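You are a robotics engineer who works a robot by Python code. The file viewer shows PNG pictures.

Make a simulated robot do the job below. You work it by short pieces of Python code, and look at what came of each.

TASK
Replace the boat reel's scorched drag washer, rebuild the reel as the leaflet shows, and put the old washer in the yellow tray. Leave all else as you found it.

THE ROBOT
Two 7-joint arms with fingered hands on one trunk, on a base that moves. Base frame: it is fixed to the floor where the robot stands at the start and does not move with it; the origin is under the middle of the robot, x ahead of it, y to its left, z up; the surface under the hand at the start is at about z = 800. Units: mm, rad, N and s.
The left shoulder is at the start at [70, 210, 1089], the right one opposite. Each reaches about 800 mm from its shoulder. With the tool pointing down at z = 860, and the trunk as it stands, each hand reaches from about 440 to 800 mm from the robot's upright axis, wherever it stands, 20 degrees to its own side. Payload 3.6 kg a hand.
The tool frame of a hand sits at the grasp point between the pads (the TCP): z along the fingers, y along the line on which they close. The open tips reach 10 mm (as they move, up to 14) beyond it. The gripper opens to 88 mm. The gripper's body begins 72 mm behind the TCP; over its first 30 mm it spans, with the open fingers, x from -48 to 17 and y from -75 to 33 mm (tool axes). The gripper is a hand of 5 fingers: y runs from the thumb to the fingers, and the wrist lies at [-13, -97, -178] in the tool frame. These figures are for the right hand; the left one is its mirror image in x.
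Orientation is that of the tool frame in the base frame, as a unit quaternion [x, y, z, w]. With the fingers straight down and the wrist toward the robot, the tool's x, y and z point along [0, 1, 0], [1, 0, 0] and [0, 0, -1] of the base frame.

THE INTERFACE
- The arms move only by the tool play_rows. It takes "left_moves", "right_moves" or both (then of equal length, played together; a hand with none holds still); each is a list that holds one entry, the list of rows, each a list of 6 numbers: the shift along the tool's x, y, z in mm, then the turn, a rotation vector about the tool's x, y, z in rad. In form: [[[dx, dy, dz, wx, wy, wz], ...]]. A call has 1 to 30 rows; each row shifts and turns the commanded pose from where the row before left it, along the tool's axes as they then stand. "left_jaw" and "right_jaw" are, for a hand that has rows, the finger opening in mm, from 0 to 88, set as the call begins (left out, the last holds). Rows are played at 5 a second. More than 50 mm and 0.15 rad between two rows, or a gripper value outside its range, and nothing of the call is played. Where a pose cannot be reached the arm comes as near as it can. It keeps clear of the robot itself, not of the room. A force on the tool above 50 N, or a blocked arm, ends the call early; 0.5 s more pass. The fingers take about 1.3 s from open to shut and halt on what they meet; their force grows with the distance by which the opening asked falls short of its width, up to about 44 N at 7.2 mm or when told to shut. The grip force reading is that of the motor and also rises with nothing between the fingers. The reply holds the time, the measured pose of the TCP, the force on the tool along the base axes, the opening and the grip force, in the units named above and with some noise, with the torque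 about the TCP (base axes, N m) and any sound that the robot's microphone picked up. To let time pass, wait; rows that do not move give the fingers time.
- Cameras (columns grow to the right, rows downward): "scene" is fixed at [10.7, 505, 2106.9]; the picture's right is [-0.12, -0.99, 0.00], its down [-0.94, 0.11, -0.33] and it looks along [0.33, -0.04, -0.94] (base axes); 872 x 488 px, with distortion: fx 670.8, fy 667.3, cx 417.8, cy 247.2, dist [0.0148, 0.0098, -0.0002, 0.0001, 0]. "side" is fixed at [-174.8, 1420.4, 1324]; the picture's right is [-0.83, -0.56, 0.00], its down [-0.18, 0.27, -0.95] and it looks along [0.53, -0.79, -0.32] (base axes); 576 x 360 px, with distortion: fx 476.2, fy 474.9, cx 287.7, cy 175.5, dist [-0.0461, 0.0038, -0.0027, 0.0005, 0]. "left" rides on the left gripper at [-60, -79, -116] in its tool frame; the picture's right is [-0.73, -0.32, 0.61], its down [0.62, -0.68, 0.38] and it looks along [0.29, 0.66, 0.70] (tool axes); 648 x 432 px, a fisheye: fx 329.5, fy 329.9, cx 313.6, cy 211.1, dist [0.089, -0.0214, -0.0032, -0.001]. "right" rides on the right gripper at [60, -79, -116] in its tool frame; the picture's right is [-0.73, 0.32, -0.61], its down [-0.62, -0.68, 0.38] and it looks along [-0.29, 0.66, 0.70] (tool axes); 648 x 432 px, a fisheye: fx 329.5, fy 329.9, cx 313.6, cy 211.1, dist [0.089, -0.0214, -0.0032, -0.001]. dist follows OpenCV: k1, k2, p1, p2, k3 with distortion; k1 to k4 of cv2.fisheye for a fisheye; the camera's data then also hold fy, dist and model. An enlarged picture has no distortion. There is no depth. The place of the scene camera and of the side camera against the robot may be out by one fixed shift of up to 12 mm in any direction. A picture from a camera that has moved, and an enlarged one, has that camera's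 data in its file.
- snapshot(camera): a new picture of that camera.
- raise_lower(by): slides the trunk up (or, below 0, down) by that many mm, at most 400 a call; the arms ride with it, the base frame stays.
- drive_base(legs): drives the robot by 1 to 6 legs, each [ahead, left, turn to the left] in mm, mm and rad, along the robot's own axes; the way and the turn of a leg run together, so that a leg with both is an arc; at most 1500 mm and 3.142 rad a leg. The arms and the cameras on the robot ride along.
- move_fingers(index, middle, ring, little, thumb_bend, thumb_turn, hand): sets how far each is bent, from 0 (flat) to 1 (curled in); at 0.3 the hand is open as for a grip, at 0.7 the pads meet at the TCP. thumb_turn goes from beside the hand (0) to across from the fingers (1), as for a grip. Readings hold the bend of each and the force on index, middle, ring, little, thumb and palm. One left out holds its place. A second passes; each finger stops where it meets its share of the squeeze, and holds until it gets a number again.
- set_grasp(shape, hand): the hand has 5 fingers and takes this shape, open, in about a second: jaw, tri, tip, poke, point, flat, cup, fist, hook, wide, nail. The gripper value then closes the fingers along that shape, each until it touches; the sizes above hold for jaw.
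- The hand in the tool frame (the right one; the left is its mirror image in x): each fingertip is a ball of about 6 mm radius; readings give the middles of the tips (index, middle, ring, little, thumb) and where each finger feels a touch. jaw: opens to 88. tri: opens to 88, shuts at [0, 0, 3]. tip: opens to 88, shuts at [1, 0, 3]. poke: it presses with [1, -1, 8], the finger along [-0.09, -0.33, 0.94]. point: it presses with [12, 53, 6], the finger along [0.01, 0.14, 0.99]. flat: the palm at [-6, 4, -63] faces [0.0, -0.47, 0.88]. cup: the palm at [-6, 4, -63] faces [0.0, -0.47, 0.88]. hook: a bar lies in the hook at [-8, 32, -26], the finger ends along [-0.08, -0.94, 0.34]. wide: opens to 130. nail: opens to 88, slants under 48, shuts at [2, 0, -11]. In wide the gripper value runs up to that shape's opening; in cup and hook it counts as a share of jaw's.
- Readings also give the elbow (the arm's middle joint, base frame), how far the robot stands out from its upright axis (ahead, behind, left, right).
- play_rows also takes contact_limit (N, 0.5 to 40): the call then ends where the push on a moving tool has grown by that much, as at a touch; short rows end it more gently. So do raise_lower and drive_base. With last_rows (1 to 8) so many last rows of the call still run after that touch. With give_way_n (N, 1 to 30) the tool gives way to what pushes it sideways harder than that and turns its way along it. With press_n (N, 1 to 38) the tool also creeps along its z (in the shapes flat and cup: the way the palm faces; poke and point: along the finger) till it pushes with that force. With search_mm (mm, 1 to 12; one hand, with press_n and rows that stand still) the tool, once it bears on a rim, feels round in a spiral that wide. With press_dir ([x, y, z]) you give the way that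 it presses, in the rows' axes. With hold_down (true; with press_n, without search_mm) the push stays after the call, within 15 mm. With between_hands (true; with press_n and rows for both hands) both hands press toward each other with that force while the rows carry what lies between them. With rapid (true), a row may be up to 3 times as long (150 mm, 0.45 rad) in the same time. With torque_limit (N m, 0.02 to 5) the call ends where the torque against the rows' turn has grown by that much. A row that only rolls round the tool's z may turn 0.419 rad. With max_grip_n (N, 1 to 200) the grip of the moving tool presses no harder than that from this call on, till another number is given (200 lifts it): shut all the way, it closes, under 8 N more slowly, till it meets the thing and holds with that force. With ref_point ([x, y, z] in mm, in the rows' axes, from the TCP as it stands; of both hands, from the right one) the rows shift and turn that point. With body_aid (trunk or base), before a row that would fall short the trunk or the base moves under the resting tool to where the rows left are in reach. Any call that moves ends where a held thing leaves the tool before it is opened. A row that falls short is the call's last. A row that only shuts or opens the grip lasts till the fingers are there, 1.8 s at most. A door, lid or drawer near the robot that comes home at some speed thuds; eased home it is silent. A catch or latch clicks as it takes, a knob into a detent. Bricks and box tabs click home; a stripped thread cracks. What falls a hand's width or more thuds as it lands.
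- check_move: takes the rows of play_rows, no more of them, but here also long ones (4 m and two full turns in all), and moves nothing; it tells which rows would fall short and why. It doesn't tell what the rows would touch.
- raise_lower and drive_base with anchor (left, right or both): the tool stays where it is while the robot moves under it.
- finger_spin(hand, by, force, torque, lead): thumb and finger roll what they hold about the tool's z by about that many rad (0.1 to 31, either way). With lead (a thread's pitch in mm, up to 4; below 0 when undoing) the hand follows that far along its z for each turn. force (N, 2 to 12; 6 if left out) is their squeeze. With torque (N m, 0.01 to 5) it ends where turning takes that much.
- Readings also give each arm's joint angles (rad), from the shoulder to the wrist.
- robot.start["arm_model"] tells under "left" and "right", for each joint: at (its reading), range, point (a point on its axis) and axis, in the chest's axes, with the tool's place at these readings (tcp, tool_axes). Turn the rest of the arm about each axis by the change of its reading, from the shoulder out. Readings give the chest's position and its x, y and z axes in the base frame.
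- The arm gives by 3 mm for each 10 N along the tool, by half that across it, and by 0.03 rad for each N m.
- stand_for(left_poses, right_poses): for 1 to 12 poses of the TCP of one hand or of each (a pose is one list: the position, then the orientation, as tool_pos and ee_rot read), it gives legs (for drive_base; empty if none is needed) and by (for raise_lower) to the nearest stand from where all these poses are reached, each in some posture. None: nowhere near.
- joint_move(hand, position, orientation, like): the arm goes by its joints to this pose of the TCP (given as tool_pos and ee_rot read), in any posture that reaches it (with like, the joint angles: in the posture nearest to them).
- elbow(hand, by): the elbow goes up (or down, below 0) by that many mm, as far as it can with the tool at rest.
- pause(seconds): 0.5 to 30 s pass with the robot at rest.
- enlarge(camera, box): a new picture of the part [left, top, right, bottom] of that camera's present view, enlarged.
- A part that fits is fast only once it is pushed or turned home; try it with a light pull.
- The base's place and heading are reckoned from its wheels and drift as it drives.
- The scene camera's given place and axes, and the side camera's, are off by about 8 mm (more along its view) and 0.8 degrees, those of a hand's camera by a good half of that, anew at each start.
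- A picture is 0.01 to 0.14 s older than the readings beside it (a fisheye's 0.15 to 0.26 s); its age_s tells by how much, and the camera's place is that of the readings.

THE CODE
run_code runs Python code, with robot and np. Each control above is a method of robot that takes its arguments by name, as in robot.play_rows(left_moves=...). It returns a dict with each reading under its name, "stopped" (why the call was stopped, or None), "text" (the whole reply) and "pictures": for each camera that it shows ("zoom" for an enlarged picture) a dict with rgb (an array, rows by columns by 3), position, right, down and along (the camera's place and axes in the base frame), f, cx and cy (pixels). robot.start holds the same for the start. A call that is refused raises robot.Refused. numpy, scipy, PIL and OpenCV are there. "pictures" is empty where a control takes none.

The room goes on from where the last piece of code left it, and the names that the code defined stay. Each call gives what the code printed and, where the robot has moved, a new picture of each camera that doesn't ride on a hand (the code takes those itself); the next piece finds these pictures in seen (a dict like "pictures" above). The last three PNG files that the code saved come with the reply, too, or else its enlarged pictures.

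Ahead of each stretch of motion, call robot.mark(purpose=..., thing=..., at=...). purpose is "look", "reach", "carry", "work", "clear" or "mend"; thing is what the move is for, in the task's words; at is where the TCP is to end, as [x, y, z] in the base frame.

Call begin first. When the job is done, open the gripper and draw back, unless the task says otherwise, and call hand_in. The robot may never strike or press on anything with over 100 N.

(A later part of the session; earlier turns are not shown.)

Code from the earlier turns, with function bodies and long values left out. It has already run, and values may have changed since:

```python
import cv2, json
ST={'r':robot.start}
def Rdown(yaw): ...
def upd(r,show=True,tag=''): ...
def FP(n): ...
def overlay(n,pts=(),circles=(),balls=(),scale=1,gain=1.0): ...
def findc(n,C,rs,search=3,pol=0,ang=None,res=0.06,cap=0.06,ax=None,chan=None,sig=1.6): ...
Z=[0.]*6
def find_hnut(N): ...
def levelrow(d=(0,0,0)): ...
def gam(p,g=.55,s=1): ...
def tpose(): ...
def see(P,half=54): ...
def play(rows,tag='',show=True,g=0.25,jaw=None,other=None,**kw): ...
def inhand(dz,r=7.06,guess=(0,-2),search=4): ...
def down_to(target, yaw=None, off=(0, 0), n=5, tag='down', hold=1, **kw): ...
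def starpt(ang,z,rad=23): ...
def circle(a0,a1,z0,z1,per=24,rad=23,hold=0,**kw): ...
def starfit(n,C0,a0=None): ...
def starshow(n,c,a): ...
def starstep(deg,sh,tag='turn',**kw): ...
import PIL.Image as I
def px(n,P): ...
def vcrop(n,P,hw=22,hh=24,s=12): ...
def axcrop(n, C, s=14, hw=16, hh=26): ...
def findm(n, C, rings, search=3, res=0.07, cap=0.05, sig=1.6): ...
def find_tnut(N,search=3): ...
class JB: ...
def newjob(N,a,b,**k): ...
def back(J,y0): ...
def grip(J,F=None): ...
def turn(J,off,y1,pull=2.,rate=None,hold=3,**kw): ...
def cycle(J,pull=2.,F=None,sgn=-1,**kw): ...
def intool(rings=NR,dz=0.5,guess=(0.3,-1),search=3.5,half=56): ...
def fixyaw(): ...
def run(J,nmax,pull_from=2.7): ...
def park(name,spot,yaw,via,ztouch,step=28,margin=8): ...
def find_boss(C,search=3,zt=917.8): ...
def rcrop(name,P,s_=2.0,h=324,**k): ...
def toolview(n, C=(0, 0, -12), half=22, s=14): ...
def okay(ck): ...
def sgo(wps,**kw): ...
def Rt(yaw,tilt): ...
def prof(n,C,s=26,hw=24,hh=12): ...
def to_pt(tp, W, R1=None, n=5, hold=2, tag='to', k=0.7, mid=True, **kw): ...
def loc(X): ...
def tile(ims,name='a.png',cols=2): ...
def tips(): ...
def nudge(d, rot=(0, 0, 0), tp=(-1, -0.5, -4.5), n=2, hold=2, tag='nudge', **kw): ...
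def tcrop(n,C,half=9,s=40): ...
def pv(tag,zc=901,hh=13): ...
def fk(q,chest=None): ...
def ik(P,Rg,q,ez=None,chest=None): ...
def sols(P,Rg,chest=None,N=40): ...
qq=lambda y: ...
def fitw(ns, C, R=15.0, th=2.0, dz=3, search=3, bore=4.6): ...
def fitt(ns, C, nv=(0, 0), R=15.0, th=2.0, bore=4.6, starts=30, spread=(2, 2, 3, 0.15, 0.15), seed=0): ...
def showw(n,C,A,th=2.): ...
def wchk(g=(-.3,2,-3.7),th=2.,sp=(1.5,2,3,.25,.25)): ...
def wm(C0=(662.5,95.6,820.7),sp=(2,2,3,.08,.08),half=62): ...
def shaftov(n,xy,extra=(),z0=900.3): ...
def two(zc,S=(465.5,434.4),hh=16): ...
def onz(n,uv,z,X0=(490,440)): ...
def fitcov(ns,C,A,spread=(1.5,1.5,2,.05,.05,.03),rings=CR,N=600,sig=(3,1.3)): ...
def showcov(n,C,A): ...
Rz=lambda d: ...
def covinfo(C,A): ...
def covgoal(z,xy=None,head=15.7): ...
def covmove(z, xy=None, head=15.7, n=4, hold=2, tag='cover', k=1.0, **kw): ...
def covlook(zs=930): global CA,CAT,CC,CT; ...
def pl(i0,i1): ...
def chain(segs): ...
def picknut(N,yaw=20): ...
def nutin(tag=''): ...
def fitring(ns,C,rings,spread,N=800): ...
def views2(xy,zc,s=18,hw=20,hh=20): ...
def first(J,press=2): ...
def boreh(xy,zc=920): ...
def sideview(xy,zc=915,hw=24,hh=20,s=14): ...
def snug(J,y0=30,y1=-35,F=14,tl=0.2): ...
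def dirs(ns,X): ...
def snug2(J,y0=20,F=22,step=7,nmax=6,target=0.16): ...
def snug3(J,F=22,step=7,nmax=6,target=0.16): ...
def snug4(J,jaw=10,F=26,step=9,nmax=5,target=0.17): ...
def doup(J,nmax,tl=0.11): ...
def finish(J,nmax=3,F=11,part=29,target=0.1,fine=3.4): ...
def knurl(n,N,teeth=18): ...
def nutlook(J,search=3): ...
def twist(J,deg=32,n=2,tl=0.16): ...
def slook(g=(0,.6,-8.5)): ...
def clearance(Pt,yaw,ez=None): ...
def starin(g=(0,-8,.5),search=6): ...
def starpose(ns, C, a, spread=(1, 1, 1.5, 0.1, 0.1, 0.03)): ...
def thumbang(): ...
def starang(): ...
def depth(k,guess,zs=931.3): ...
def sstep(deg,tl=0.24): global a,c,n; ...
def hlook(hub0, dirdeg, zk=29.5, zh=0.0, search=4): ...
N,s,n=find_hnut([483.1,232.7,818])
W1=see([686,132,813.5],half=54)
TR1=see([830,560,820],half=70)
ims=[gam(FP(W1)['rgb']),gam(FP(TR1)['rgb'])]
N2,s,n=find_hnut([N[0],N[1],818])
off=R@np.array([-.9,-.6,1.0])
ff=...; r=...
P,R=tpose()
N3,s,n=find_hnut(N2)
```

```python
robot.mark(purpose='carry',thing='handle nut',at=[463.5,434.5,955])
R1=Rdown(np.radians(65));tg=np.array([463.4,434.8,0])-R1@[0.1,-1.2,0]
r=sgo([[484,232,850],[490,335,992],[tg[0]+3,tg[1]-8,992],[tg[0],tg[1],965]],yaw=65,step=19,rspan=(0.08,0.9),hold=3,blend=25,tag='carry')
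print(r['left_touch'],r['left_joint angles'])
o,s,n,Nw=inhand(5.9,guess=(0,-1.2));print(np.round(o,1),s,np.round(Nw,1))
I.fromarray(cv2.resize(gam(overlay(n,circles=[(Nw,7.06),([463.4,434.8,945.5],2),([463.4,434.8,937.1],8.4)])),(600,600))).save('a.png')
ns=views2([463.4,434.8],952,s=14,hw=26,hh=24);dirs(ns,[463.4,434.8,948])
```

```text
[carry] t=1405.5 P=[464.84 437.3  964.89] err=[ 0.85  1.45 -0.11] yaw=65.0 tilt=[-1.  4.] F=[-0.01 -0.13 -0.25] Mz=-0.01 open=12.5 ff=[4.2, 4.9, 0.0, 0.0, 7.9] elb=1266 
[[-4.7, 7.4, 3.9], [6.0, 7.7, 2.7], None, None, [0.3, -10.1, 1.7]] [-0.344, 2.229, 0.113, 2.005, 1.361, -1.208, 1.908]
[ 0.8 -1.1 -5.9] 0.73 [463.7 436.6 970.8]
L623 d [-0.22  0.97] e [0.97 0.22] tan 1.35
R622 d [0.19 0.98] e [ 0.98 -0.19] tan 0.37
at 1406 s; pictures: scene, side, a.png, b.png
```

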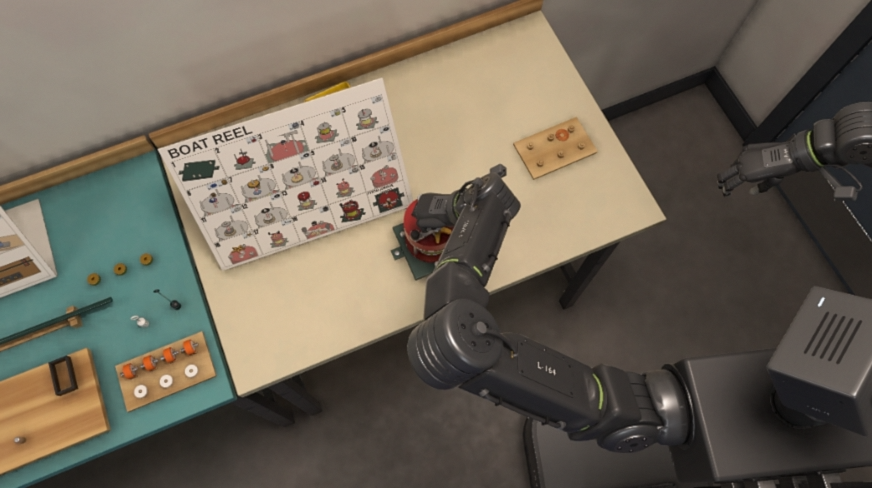

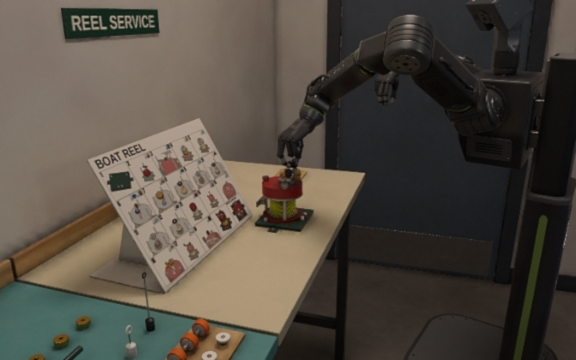

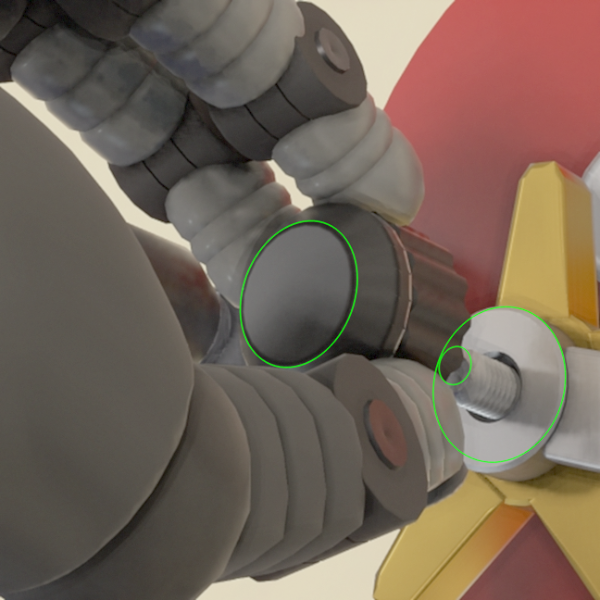

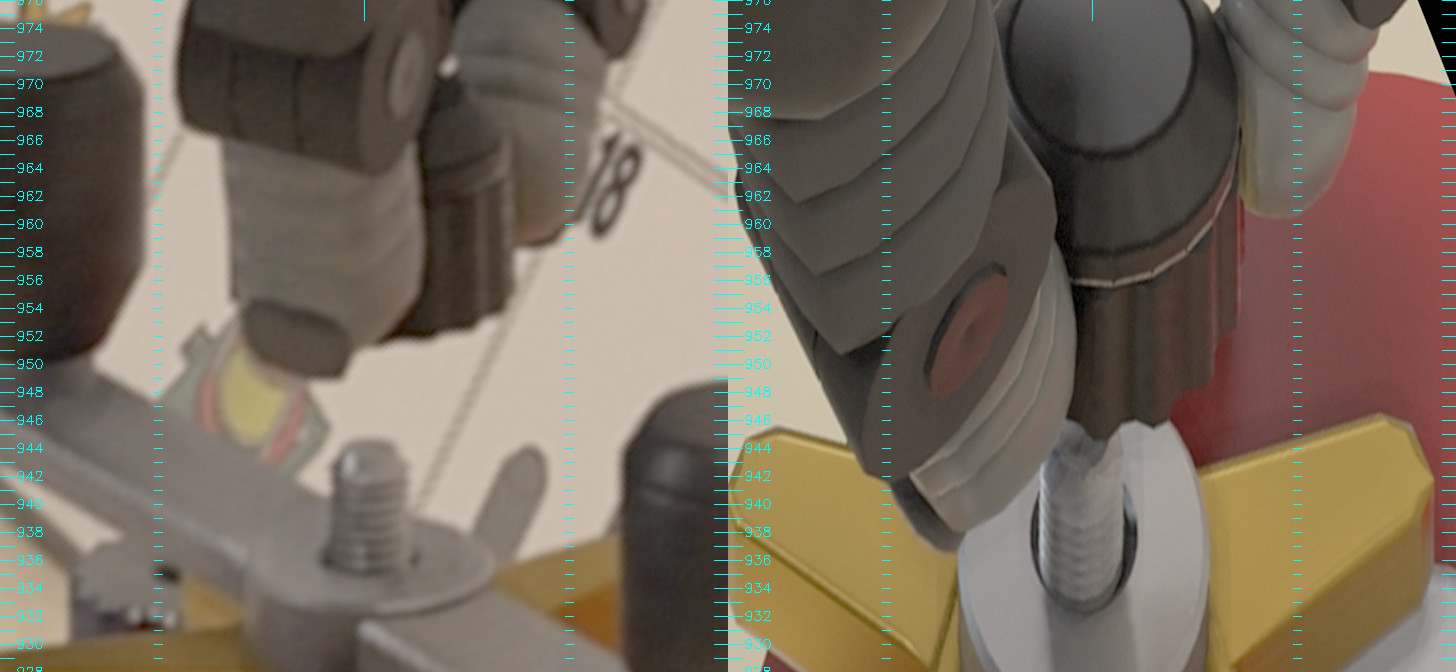

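```python
n=see([463,435,945],half=56)
h,s=findm(n,[463,434.8,937.1],[(8.4,1,0)],search=3);print('hub',h,s)
h2=findc(n,[463,434.8,937.1],[8.2,8.4,8.6],search=3);print(h2[:3])
for z in(970.3,970.8,971.3):
    c_=findc(n,[463.7,436.6,z],[7.06],search=3);print('nut',c_[:3])
I.fromarray(cv2.resize(gam(overlay(n,circles=[(h,8.4),(h,3.4),(h+[0,0,8.4],2),(Nw,7.06),(Nw-[0,0,15.5],10),(Nw-[0,0,4.5],10)])),(900,900))).save('a.png')
```

```text
hub [463.38 434.69 937.1 ] 0.55
(array([463.22, 434.75, 937.1 ]), np.float64(8.6), 0.51)
nut (array([463.58, 437.03, 970.3 ]), np.float64(7.06), 0.73)
nut (array([463.68, 436.58, 970.8 ]), np.float64(7.06), 0.71)
nut (array([463.77, 436.12, 971.3 ]), np.float64(7.06), 0.69)
at 1406 s; pictures: a.png
```

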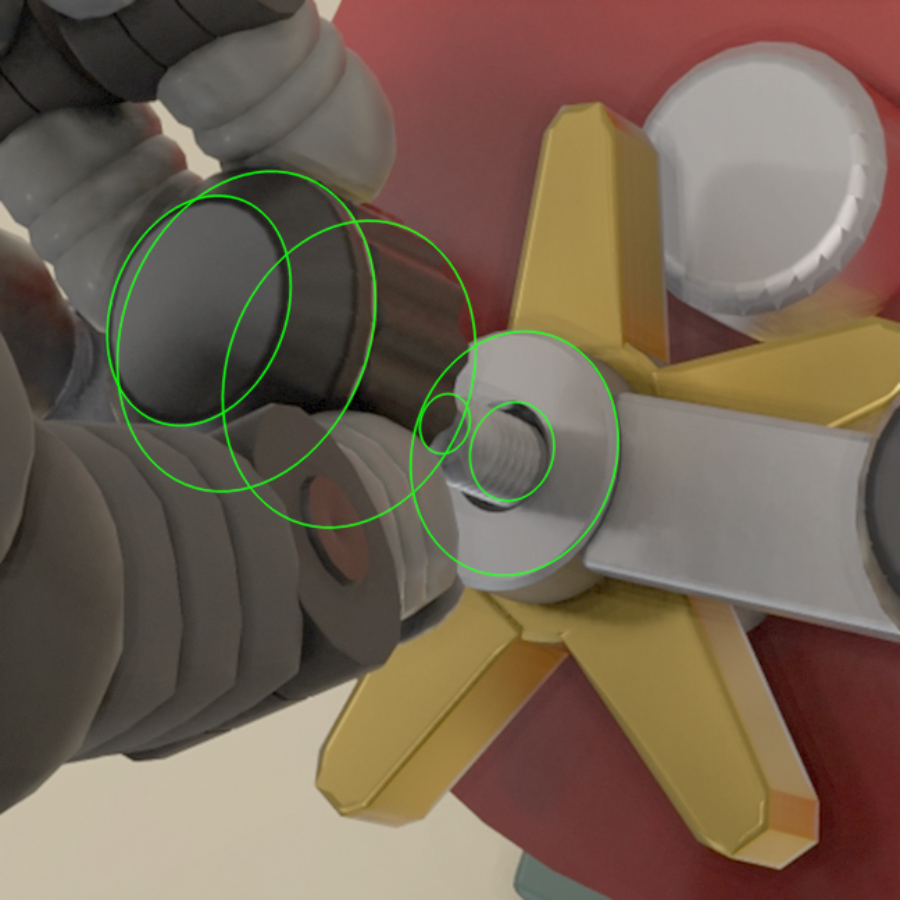

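```python
c,Q=ST['cmd']
rows=[levelrow([-.45,-.95,-2]),levelrow([-.45,-.95,-2])]+[levelrow([0,0,-1.5])]*8
r=play(rows+[Z],tag='lower',contact_limit=1.2)
ns=views2([463.0,434.8],948,s=14,hw=26,hh=24)
P,R=tpose();o,s,n,Nw=inhand(5.9,guess=(0.8,-1.2));print(np.round(o,1),s,np.round(Nw,1))
```

```text
[lower] t=1407.6 P=[463.02 434.92 955.41] err=[-0.31  0.67  6.43] yaw=65.1 tilt=[-2. -9.] F=[ 0.  -0.5 -0.1] Mz=0.03 open=12.6 ff=[4.6, 4.4, 0.0, 0.0, 8.1] elb=1262 ["stopped in row 8 (left hand): the force on the tool changed by as much as was asked; the commanded pose now lies on the row's line, as far along as the tool got"]
[ 0.7 -0.9 -5.9] 0.68 [462.  434.4 961.3]
at 1408 s; pictures: scene, side, b.png
```

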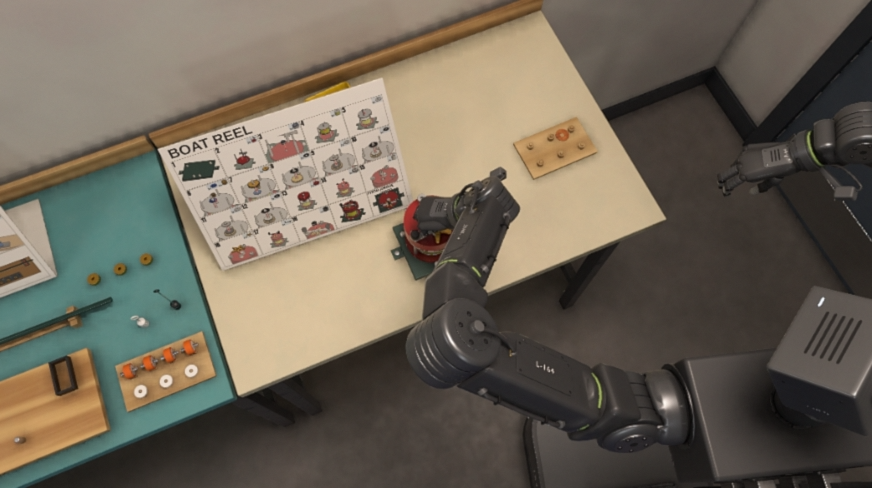

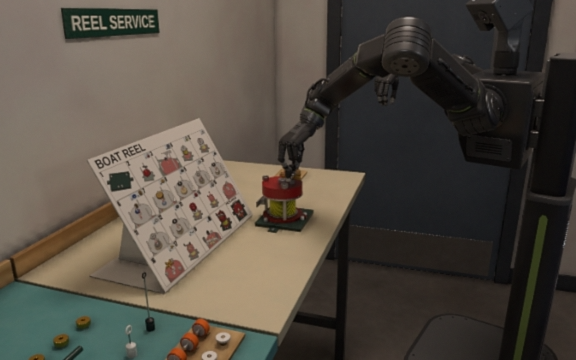

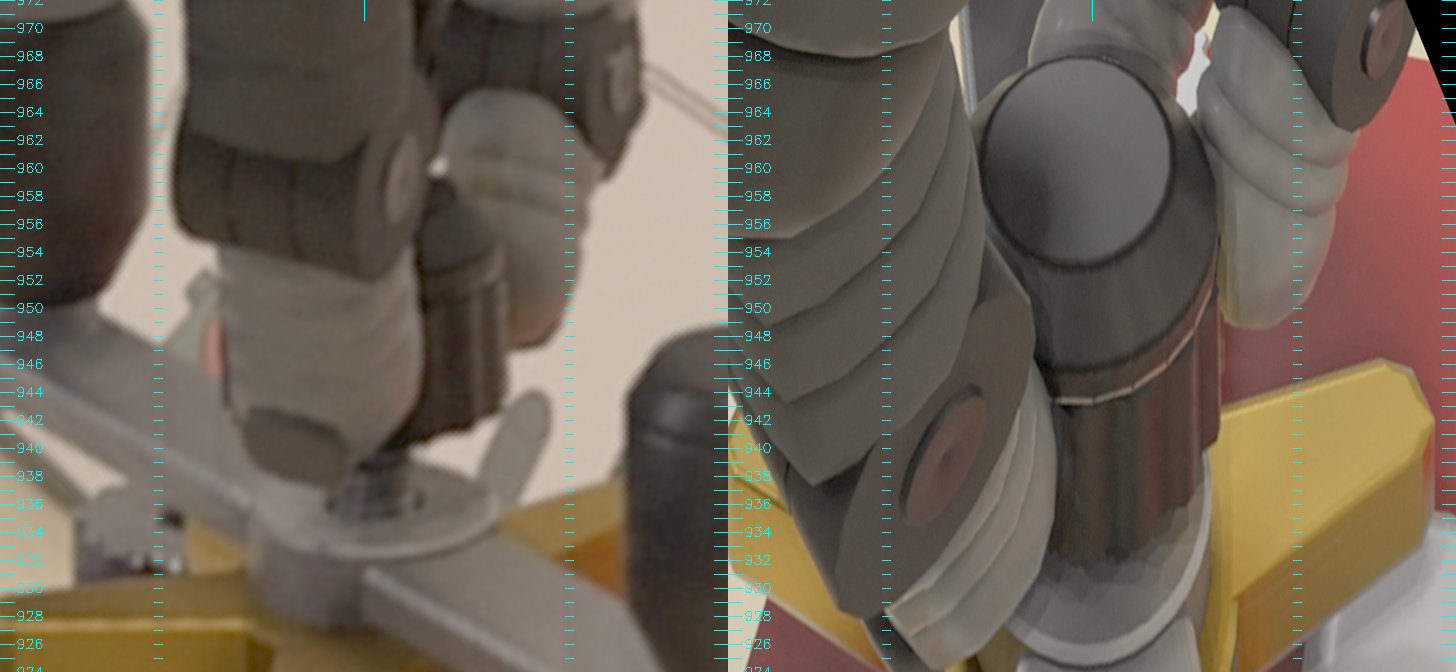

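```python
robot.mark(purpose='work',thing='handle nut',at=[463.3,435.5,946.5])
r=play([levelrow([.4,.4,0]),Z,Z,Z],tag='seat',press_n=2,g=0)
ns=views2([463.0,434.8],948,s=14,hw=26,hh=24)
P,R=tpose();o,s,n,Nw=inhand(5.9,guess=(0.8,-1.2));print(np.round(o,1),s,np.round(Nw,1),r['left_touch'])
```

```text
[seat] t=1408.9 P=[463.53 435.56 953.21] err=[ 0.12  0.23 -2.19] yaw=65.1 tilt=[ 7. -1.] F=[-0.34 -0.58  0.58] Mz=-0.02 open=10.9 ff=[3.3, 3.9, 0.1, 0.0, 8.0] elb=1263 
[ 1.   0.5 -5.9] 0.62 [462.8 436.5 959.1] [[-6.7, 6.7, 2.7], [5.1, 7.3, 3.3], None, None, [0.2, -10.0, 2.6]]
at 1409 s; pictures: scene, side, b.png
```

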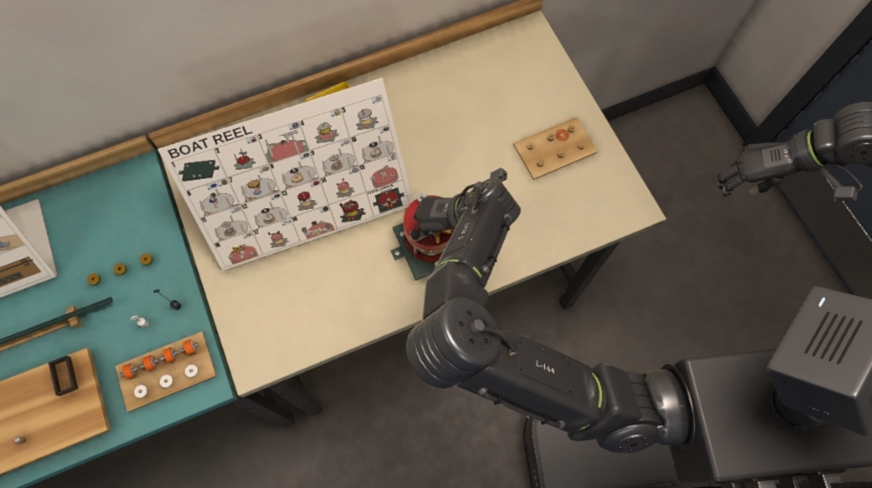

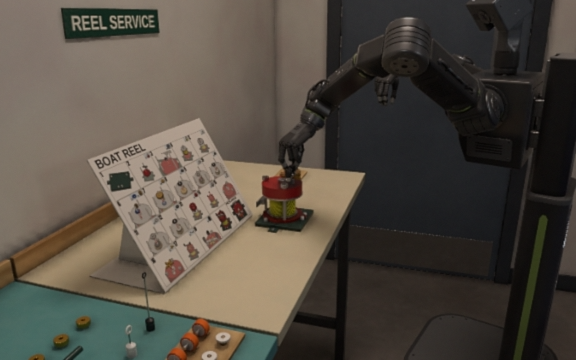

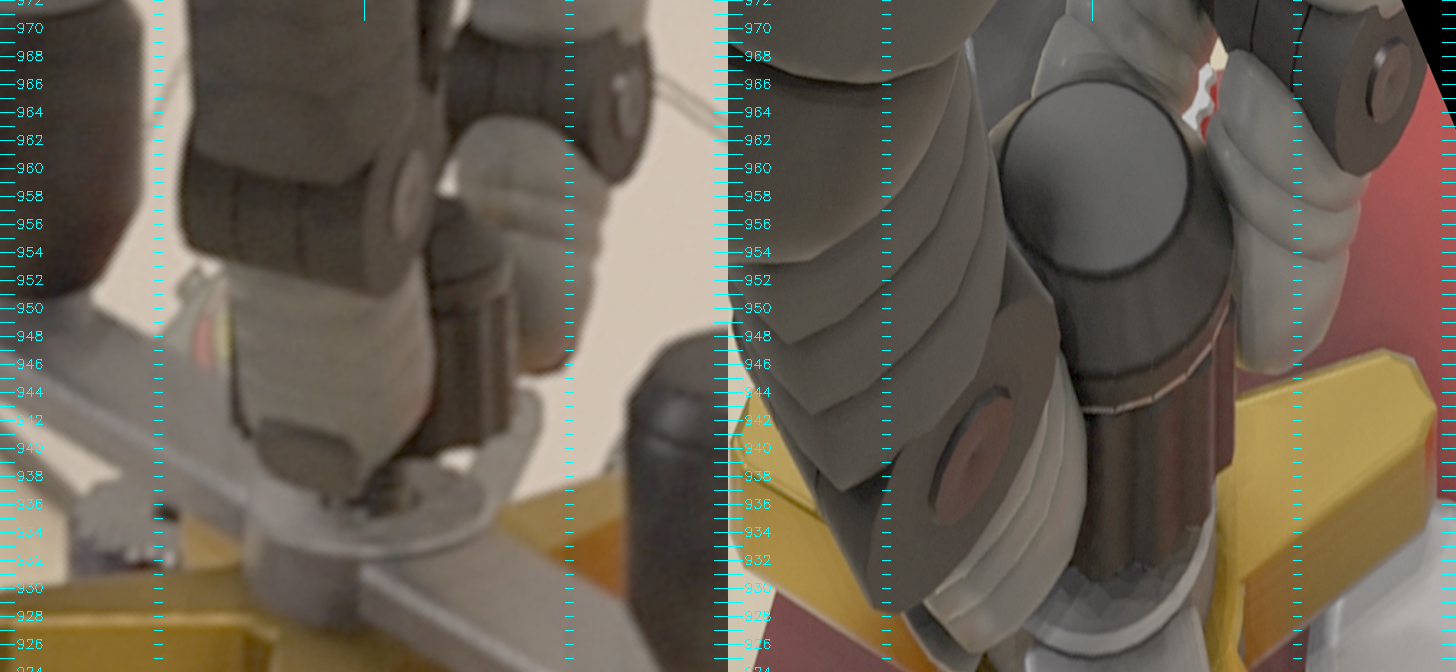

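```python
P,R=tpose()
J=newjob([462.8,435.3,959.8],-30,68,o=np.array([.6,-1.0,0]),w=27,dz=6.2,pitch=1.0,find=find_hnut)
r=first(J,press=2)
ns=views2([463.0,434.8],948,s=14,hw=26,hh=24)
P,R=tpose();o,s,n,Nw=inhand(6.5,guess=(0.8,-1.2));print(np.round(o,1),s,np.round(Nw,1),r['left_touch'])
```

```text
[start] t=1411.1 P=[463.48 432.95 950.48] err=[ 0.35 -0.93 -2.74] yaw=-29.8 tilt=[ 4. -4.] F=[-0.04 -0.03  2.59] Mz=-0.01 open=10.2 ff=[4.2, 5.9, 0.0, 0.0, 7.5] elb=1136 
turned -0.26354152563488104 [0.248, 1.705, -0.269, 1.777, 1.957, -0.92, -0.442]
[ 0.3 -0.9 -6.5] 0.61 [462.8 433.7 957. ] [[-5.5, 7.2, 3.9], [4.6, 8.4, 4.1], None, None, [-0.6, -10.1, 1.8]]
at 1411 s; pictures: scene, side, b.png
```

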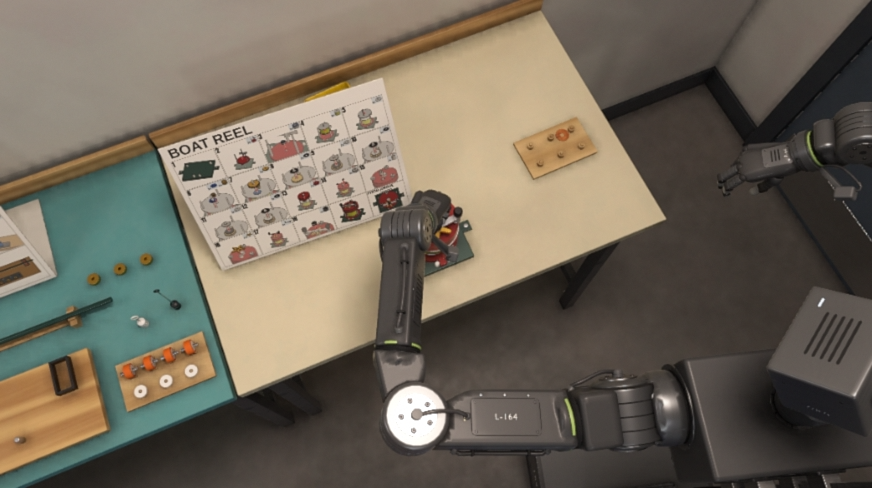

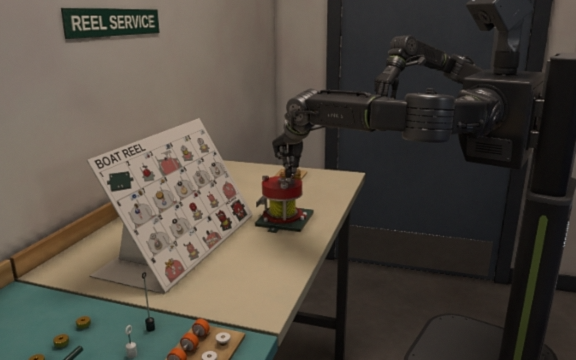

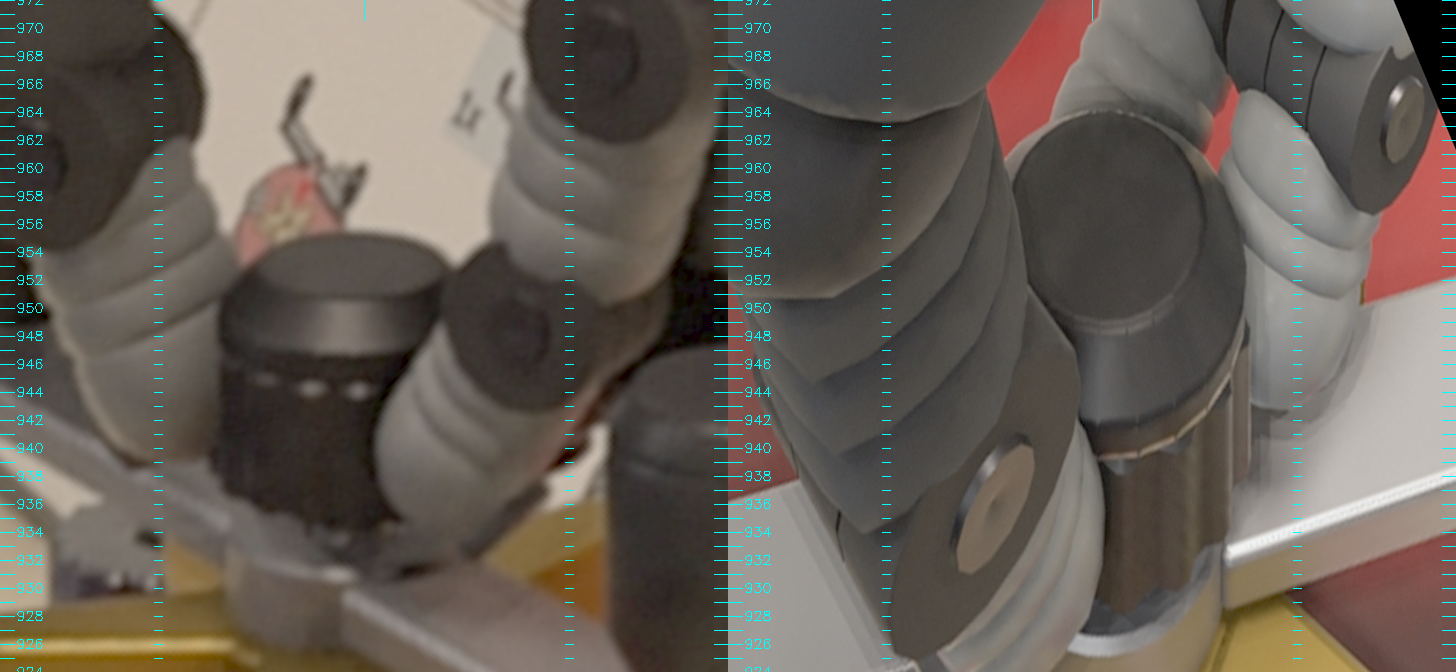

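```python
J.N=np.array([462.8,434.2,956.6]);J.dz=5.8
r=back(J,J.b);print(r['stopped'],tpose()[0],r['left_finger forces'])
ns=views2([463.0,434.8],948,s=14,hw=26,hh=24)
for z in(956,957):
    N,s,n=find_hnut([462.8,434.5,z]);print(N,s)
```

```text
None [463.23 435.3  949.14] [0.0, 0.0, 0.1, 0.1, 0.0, 0.0]
[462.75 433.95 956.  ] 0.88
[462.94 433.06 957.  ] 0.88
at 1413 s; pictures: scene, side, b.png
```

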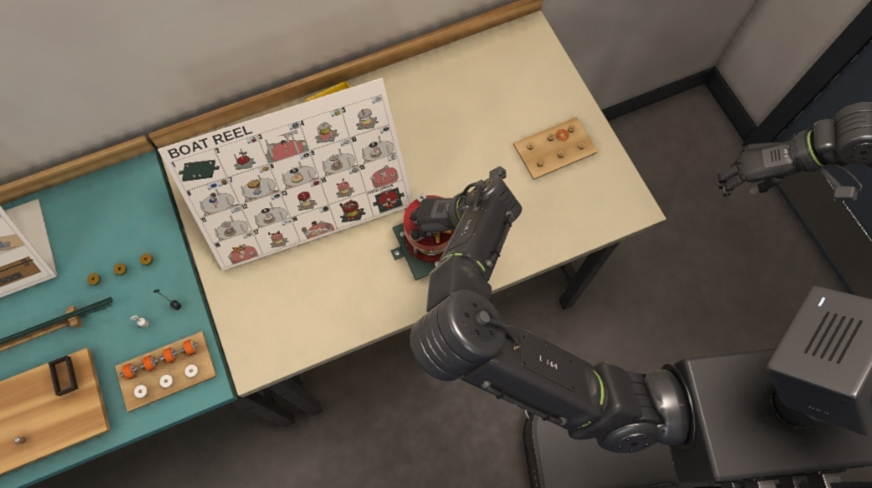

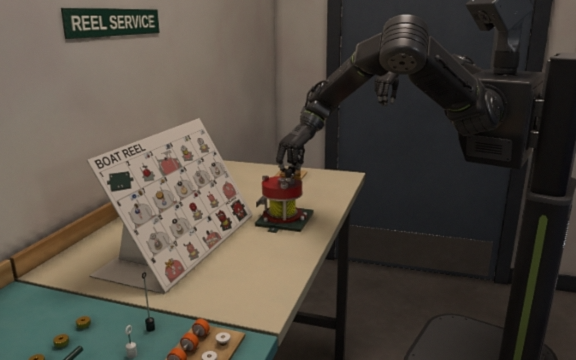

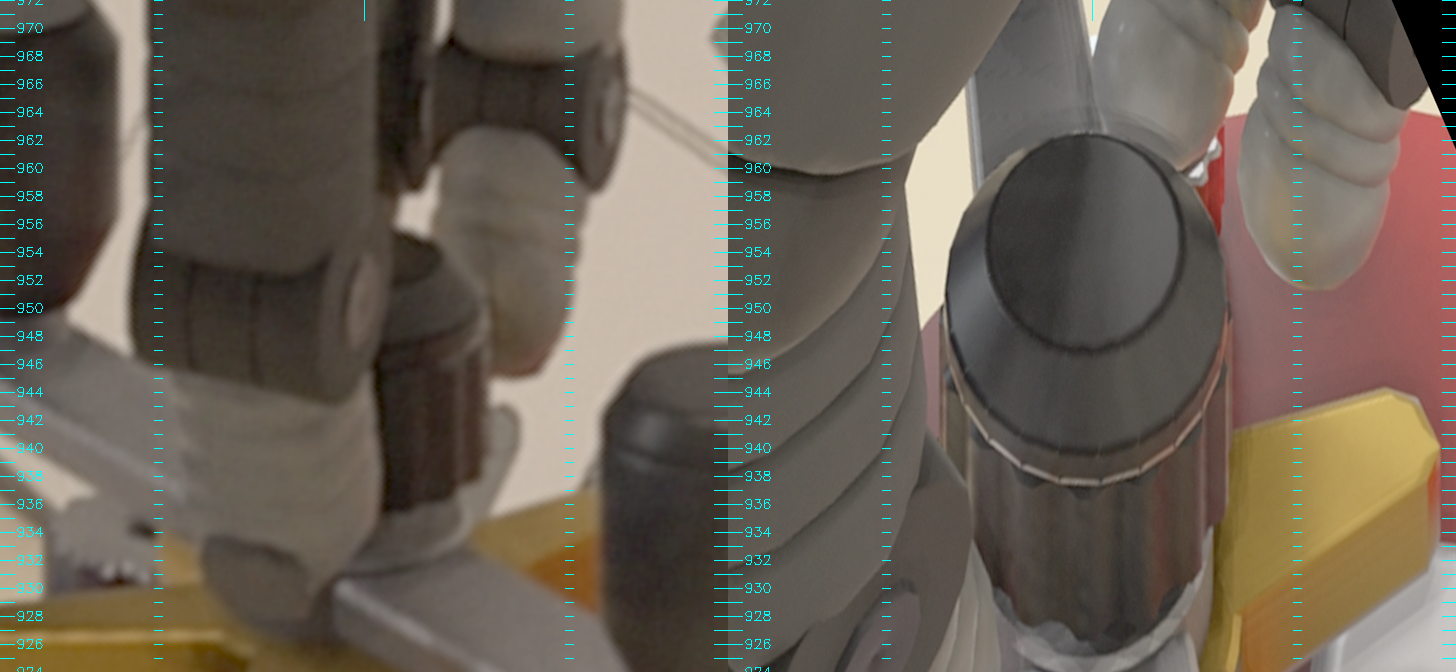

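```python
J.N=np.array([462.75,434.0,955.9]);J.dz=5.6
off=grip(J)
if off is not None:
    J.eb=np.array([0,0,-.5])
    r=turn(J,off,J.a,pull=2.0,torque_limit=0.11);fixyaw();J.eb=np.zeros(3)
    print(tpose()[0],r['stopped'])
    ns=views2([463.0,434.8],948,s=14,hw=26,hh=24)
```

```text
nut [462.7 434.  955.9] s=0.87 off=[-0.6 -0.4 -1.2] | open 14.2 ff (2.8, 2.2, 4.7) F [1.8, -1.2, -0.1]
   t=1417.4 turned -0.53 F=[-2.38 -0.81 -1.98] Mz=-0.01 open 13.7 ff (3.7, 2.3, 6.9) err [ 0.3  0.7 -2.2] elb 1140
[464.68 433.7  949.56] None
at 1417 s; pictures: scene, side, b.png
```

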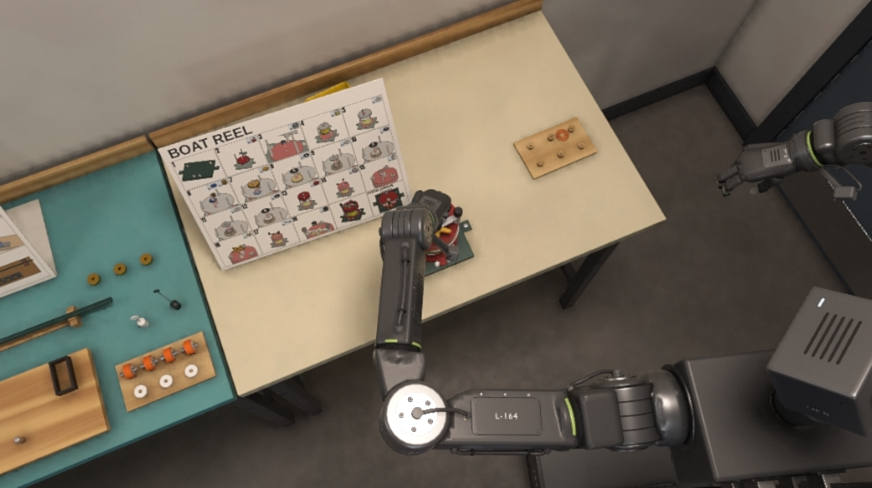

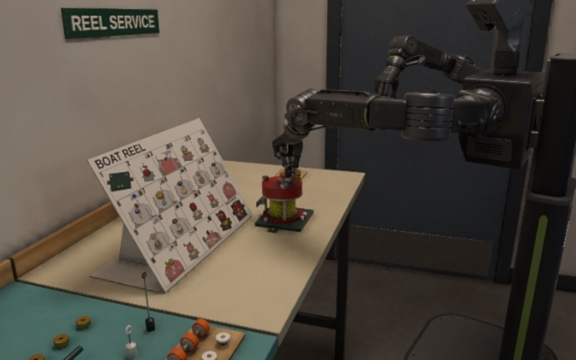

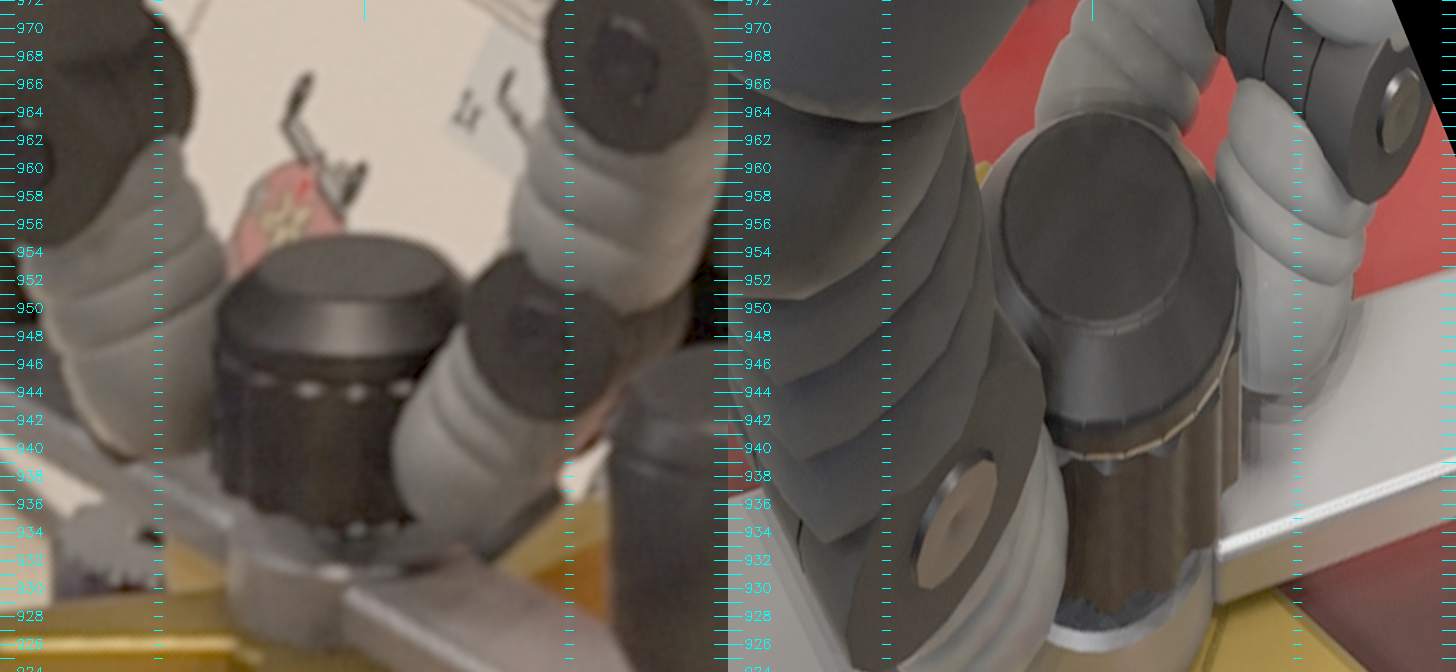

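```python
J.eb=np.array([-.5,-.1,0])
s=doup(J,7)
print(J.turned,J.N)
ns=views2([463.0,434.8],948,s=14,hw=26,hh=24)
```

```text
nut [462.1 435.7 955.6] s=0.82 off=[0.1 0.7 0.1] | open 13.4 ff (3.5, 1.8, 5.1) F [1.0, 0.0, 0.2]
   t=1423.4 turned -0.81 F=[ 0.16 -2.39 -0.15] Mz=0.03 open 12.6 ff (5.8, 3.7, 6.4) err [ 0.8  0.1 -1. ] elb 1148
  nut [462.7 434.2 955.4] s=0.87 off=[ 0.  -1.4 -1. ] | open 12.6 ff (2.6, 4.1, 5.4) F [0.0, 0.7, -0.6]
   t=1430.0 turned -1.08 F=[ 1.12 -0.59 -0.03] Mz=0.04 open 12.8 ff (3.7, 5.9, 6.4) err [ 0.9  0.5 -1. ] elb 1142
  nut [460.4 435.7 955.1] s=0.8 off=[1.7 0.2 2.1] | open 11.6 ff (3.1, 1.9, 3.9) F [0.1, 0.5, -0.6]
   t=1436.8 turned -1.35 F=[ 3.71 -1.3  -0.05] Mz=0.04 open 9.6 ff (5.9, 5.4, 6.5) err [ 1.5 -0.   0.1] elb 1149
  nut [461.9 434.8 954.8] s=0.8 off=[-1.4 -0.4  0.8] | open 11.4 ff (3.9, 1.8, 5.1) F [0.4, -0.4, 0.9]
   t=1444.5 turned -1.62 F=[ 0.24 -0.48  0.3 ] Mz=0.04 open 10.2 ff (4.4, 3.0, 5.5) err [ 0.2 -0.5 -0.2] elb 1148
  nut [461.6 433.5 954.5] s=0.89 off=[ 0.8 -0.7 -0.6] | open 13.6 ff (3.1, 3.2, 7.7) F [-0.3, -1.8, -0.5]
   t=1451.5 turned -1.90 F=[-0.86  2.25 -0.33] Mz=0.03 open 12.3 ff (2.9, 4.7, 7.4) err [1.  0.8 1. ] elb 1144
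  nut [461.2 434.9 954.3] s=0.85 off=[-0.2  1.2  0.4] | open 11.8 ff (3.4, 3.9, 8.5) F [-0.9, -1.1, -0.1]
   t=1458.6 turned -2.17 F=[-1.23  0.26  0.46] Mz=0.05 open 12.5 ff (3.6, 4.6, 7.3) err [-0.2  1.   0.8] elb 1150
  nut [460.7 434.7 954. ] s=0.79 off=[-0.2 -0.3  1.8] | open 11.7 ff (3.2, 3.6, 7.8) F [-2.2, -1.1, -0.7]
   t=1465.2 turned -2.44 F=[-0.84  2.23  0.09] Mz=-0.01 open 12.6 ff (3.2, 4.9, 8.1) err [0.4 0.8 0.3] elb 1143
ok [-0.09 -0.1   0.  ]
-2.439380514304924 [460.71 434.7  953.72]
at 1465 s; pictures: scene, side, b.png
```

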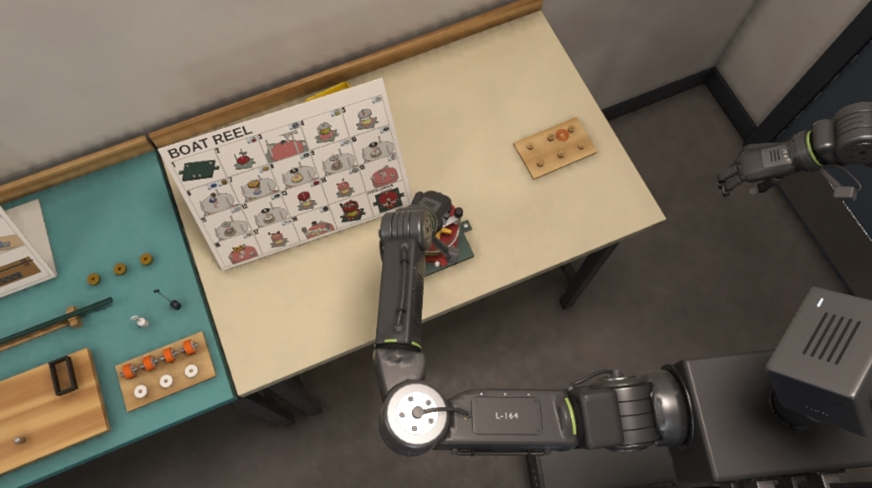

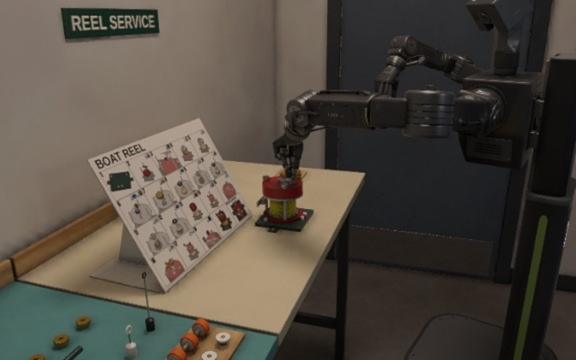

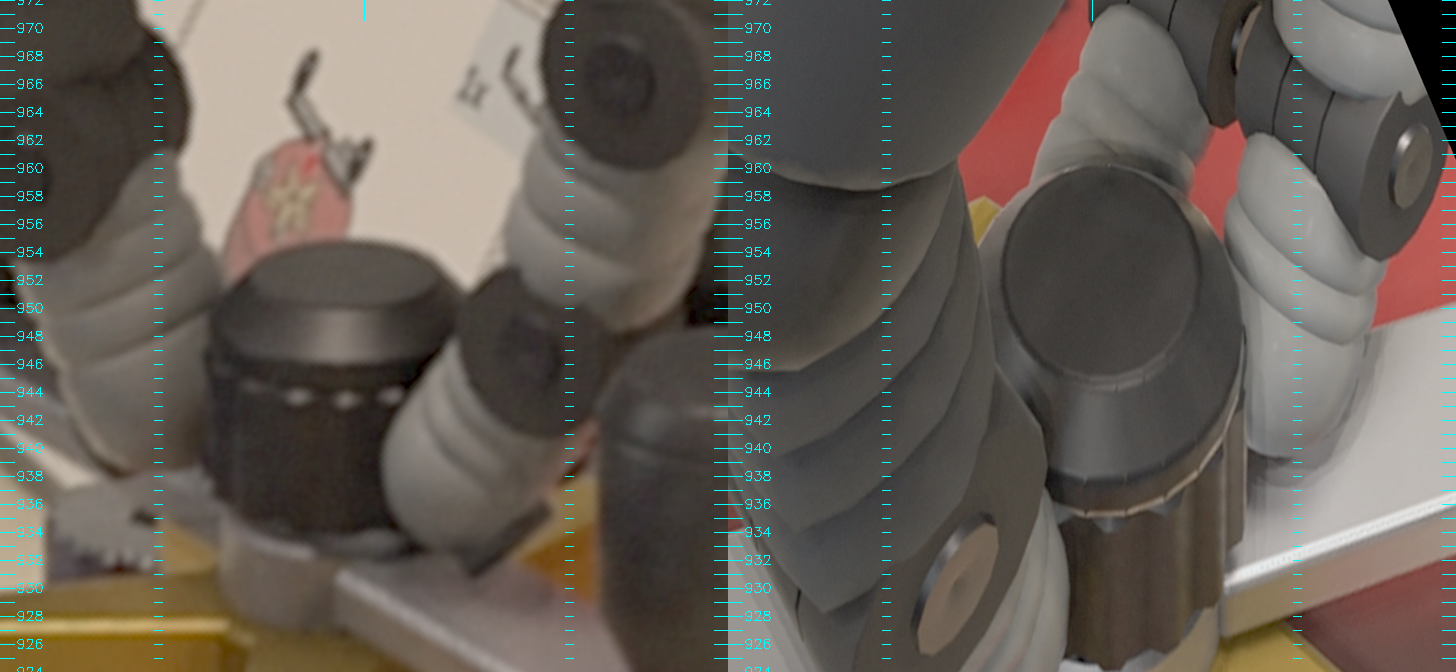

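```python
J.N[2]=954.0;J.dz=5.4
s=doup(J,3)
print(J.turned,J.N)
ns=views2([463.0,434.8],944,s=18,hw=20,hh=18)
```

```text
nut [461.2 433.9 954. ] s=0.87 off=[-0.3 -0.  -0.3] | open 11.6 ff (3.6, 3.7, 7.5) F [0.2, -0.3, -0.7]
   t=1472.5 turned -2.71 F=[ 0.42 -0.71 -0.19] Mz=0.04 open 10.3 ff (4.3, 5.1, 7.4) err [0.5 0.3 0.4] elb 1146
  nut [461.2 435.6 953.7] s=0.85 off=[-0.3  0.4  0.3] | open 11.7 ff (4.6, 4.1, 7.6) F [-0.6, 0.2, 0.9]
   t=1480.1 turned -2.98 F=[ 0.29 -0.44  0.3 ] Mz=0.01 open 11.1 ff (4.7, 4.9, 7.4) err [0.2 0.  1.6] elb 1145
  nut [462.2 433.8 953.5] s=0.88 off=[-0.9 -1.  -0.2] | open 13.5 ff (2.4, 2.2, 5.3) F [-0.6, 0.0, 0.3]
   t=1487.7 turned -3.26 F=[-1.47  0.29  0.33] Mz=0.03 open 12.4 ff (3.3, 2.8, 5.4) err [0.2 0.6 1.6] elb 1143
ok [-0.22 -0.26  0.  ]
-3.255754391057159 [462.17 433.78 953.18]
at 1488 s; pictures: scene, side, b.png
```

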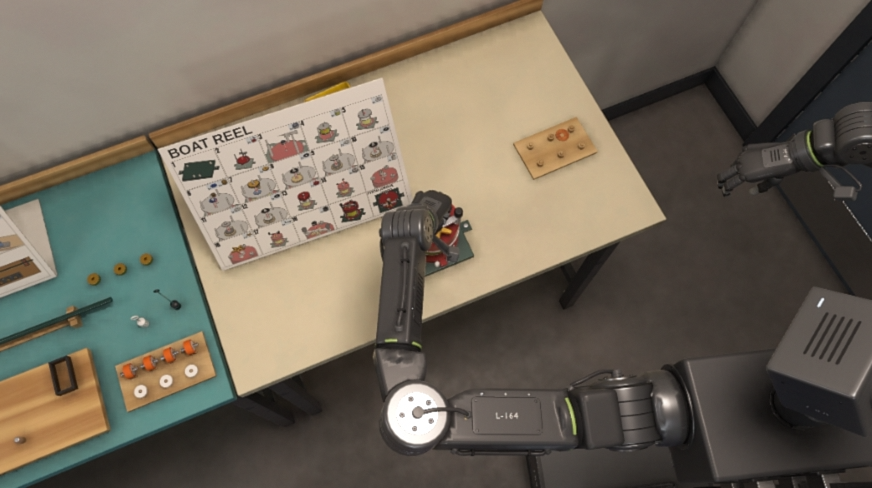

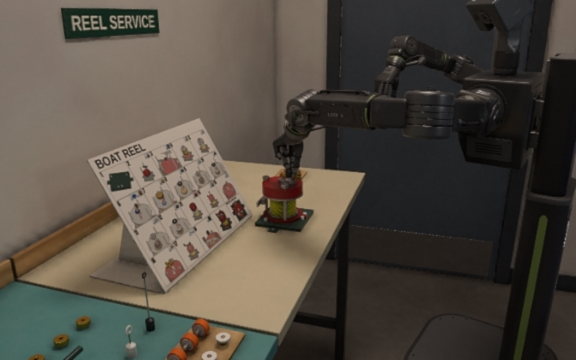

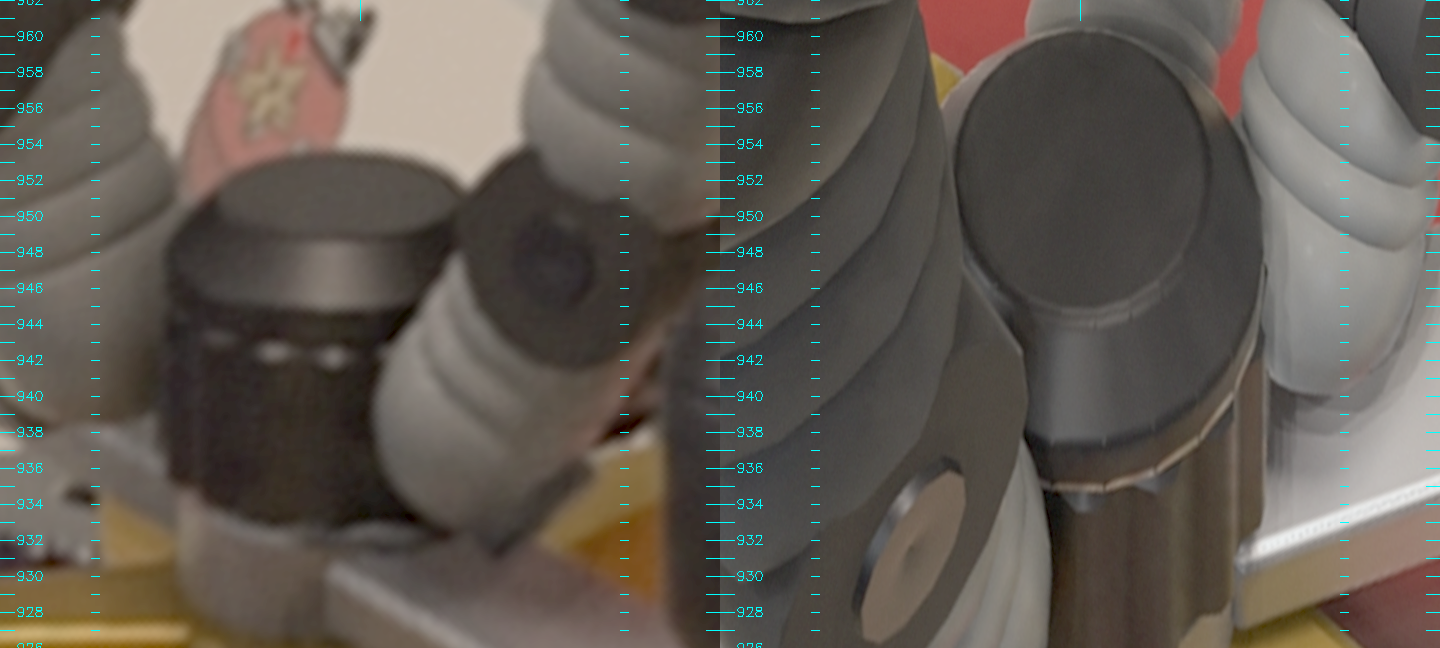

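```python
J.dz=5.6
s=finish(J,2,F=11,part=33,target=0.1,fine=3.6);print(s,J.turned)
ns=views2([463.0,434.8],944,s=18,hw=20,hh=18)
```

```text
nut [461.7 434.4 953.2] s=0.85 off=[ 1.1  0.7 -0.5] | open 12.2 ff (4.1, 4.2, 10.0) F [-0.7, -1.7, 0.2]
   t=1493.8 turned -3.37 F=[-1.  -0.7 -0.3] Mz=0.04 open 11.1 ff (5.0, 5.8, 10.6) err [-0.1  0.4  0.5] elb 1255
      yaw 25 asym 0.0
   t=1495.6 turned -3.49 F=[-2.1  2.3  0.9] Mz=0.03 open 11.4 ff (4.1, 6.0, 11.2) err [0.7 0.7 1.4] elb 1183
      yaw -18 asym 0.0
   t=1497.3 turned -3.53 F=[ 2.3  1.5 -0.2] Mz=0.03 open 11.0 ff (5.4, 6.5, 10.0) err [0.6 0.6 1.1] elb 1151
      yaw -30 asym 1.2
  nut [463.  433.2 952.9] s=0.86 off=[-0.7  0.4  0.4] | open 14.2 ff (3.1, 3.9, 6.0) F [0.5, 1.3, -0.1]
   t=1504.4 turned -3.64 F=[2.1 0.3 0.3] Mz=0.02 open 12.3 ff (4.9, 6.7, 8.7) err [ 0.8 -0.6  1.1] elb 1259
      yaw 25 asym 0.7
   t=1505.6 turned -3.70 F=[ 0.7 -0.2 -0.3] Mz=0.01 open 13.6 ff (4.6, 6.9, 9.1) err [ 0.7 -0.2  1.2] elb 1246
      yaw 4 asym 0.7
   t=1507.1 turned -3.77 F=[ 2.4  0.2 -0.1] Mz=0.02 open 12.1 ff (4.9, 6.9, 8.0) err [1.3 0.8 1.4] elb 1183
      yaw -19 asym 0.3
   t=1508.0 turned -3.80 F=[2.7 0.9 0.2] Mz=0.05 open 12.0 ff (4.3, 7.2, 8.2) err [0.4 0.6 1.3] elb 1149
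      yaw -30 asym 0.4
more -3.797202806100194
at 1508 s; pictures: scene, side, b.png
```

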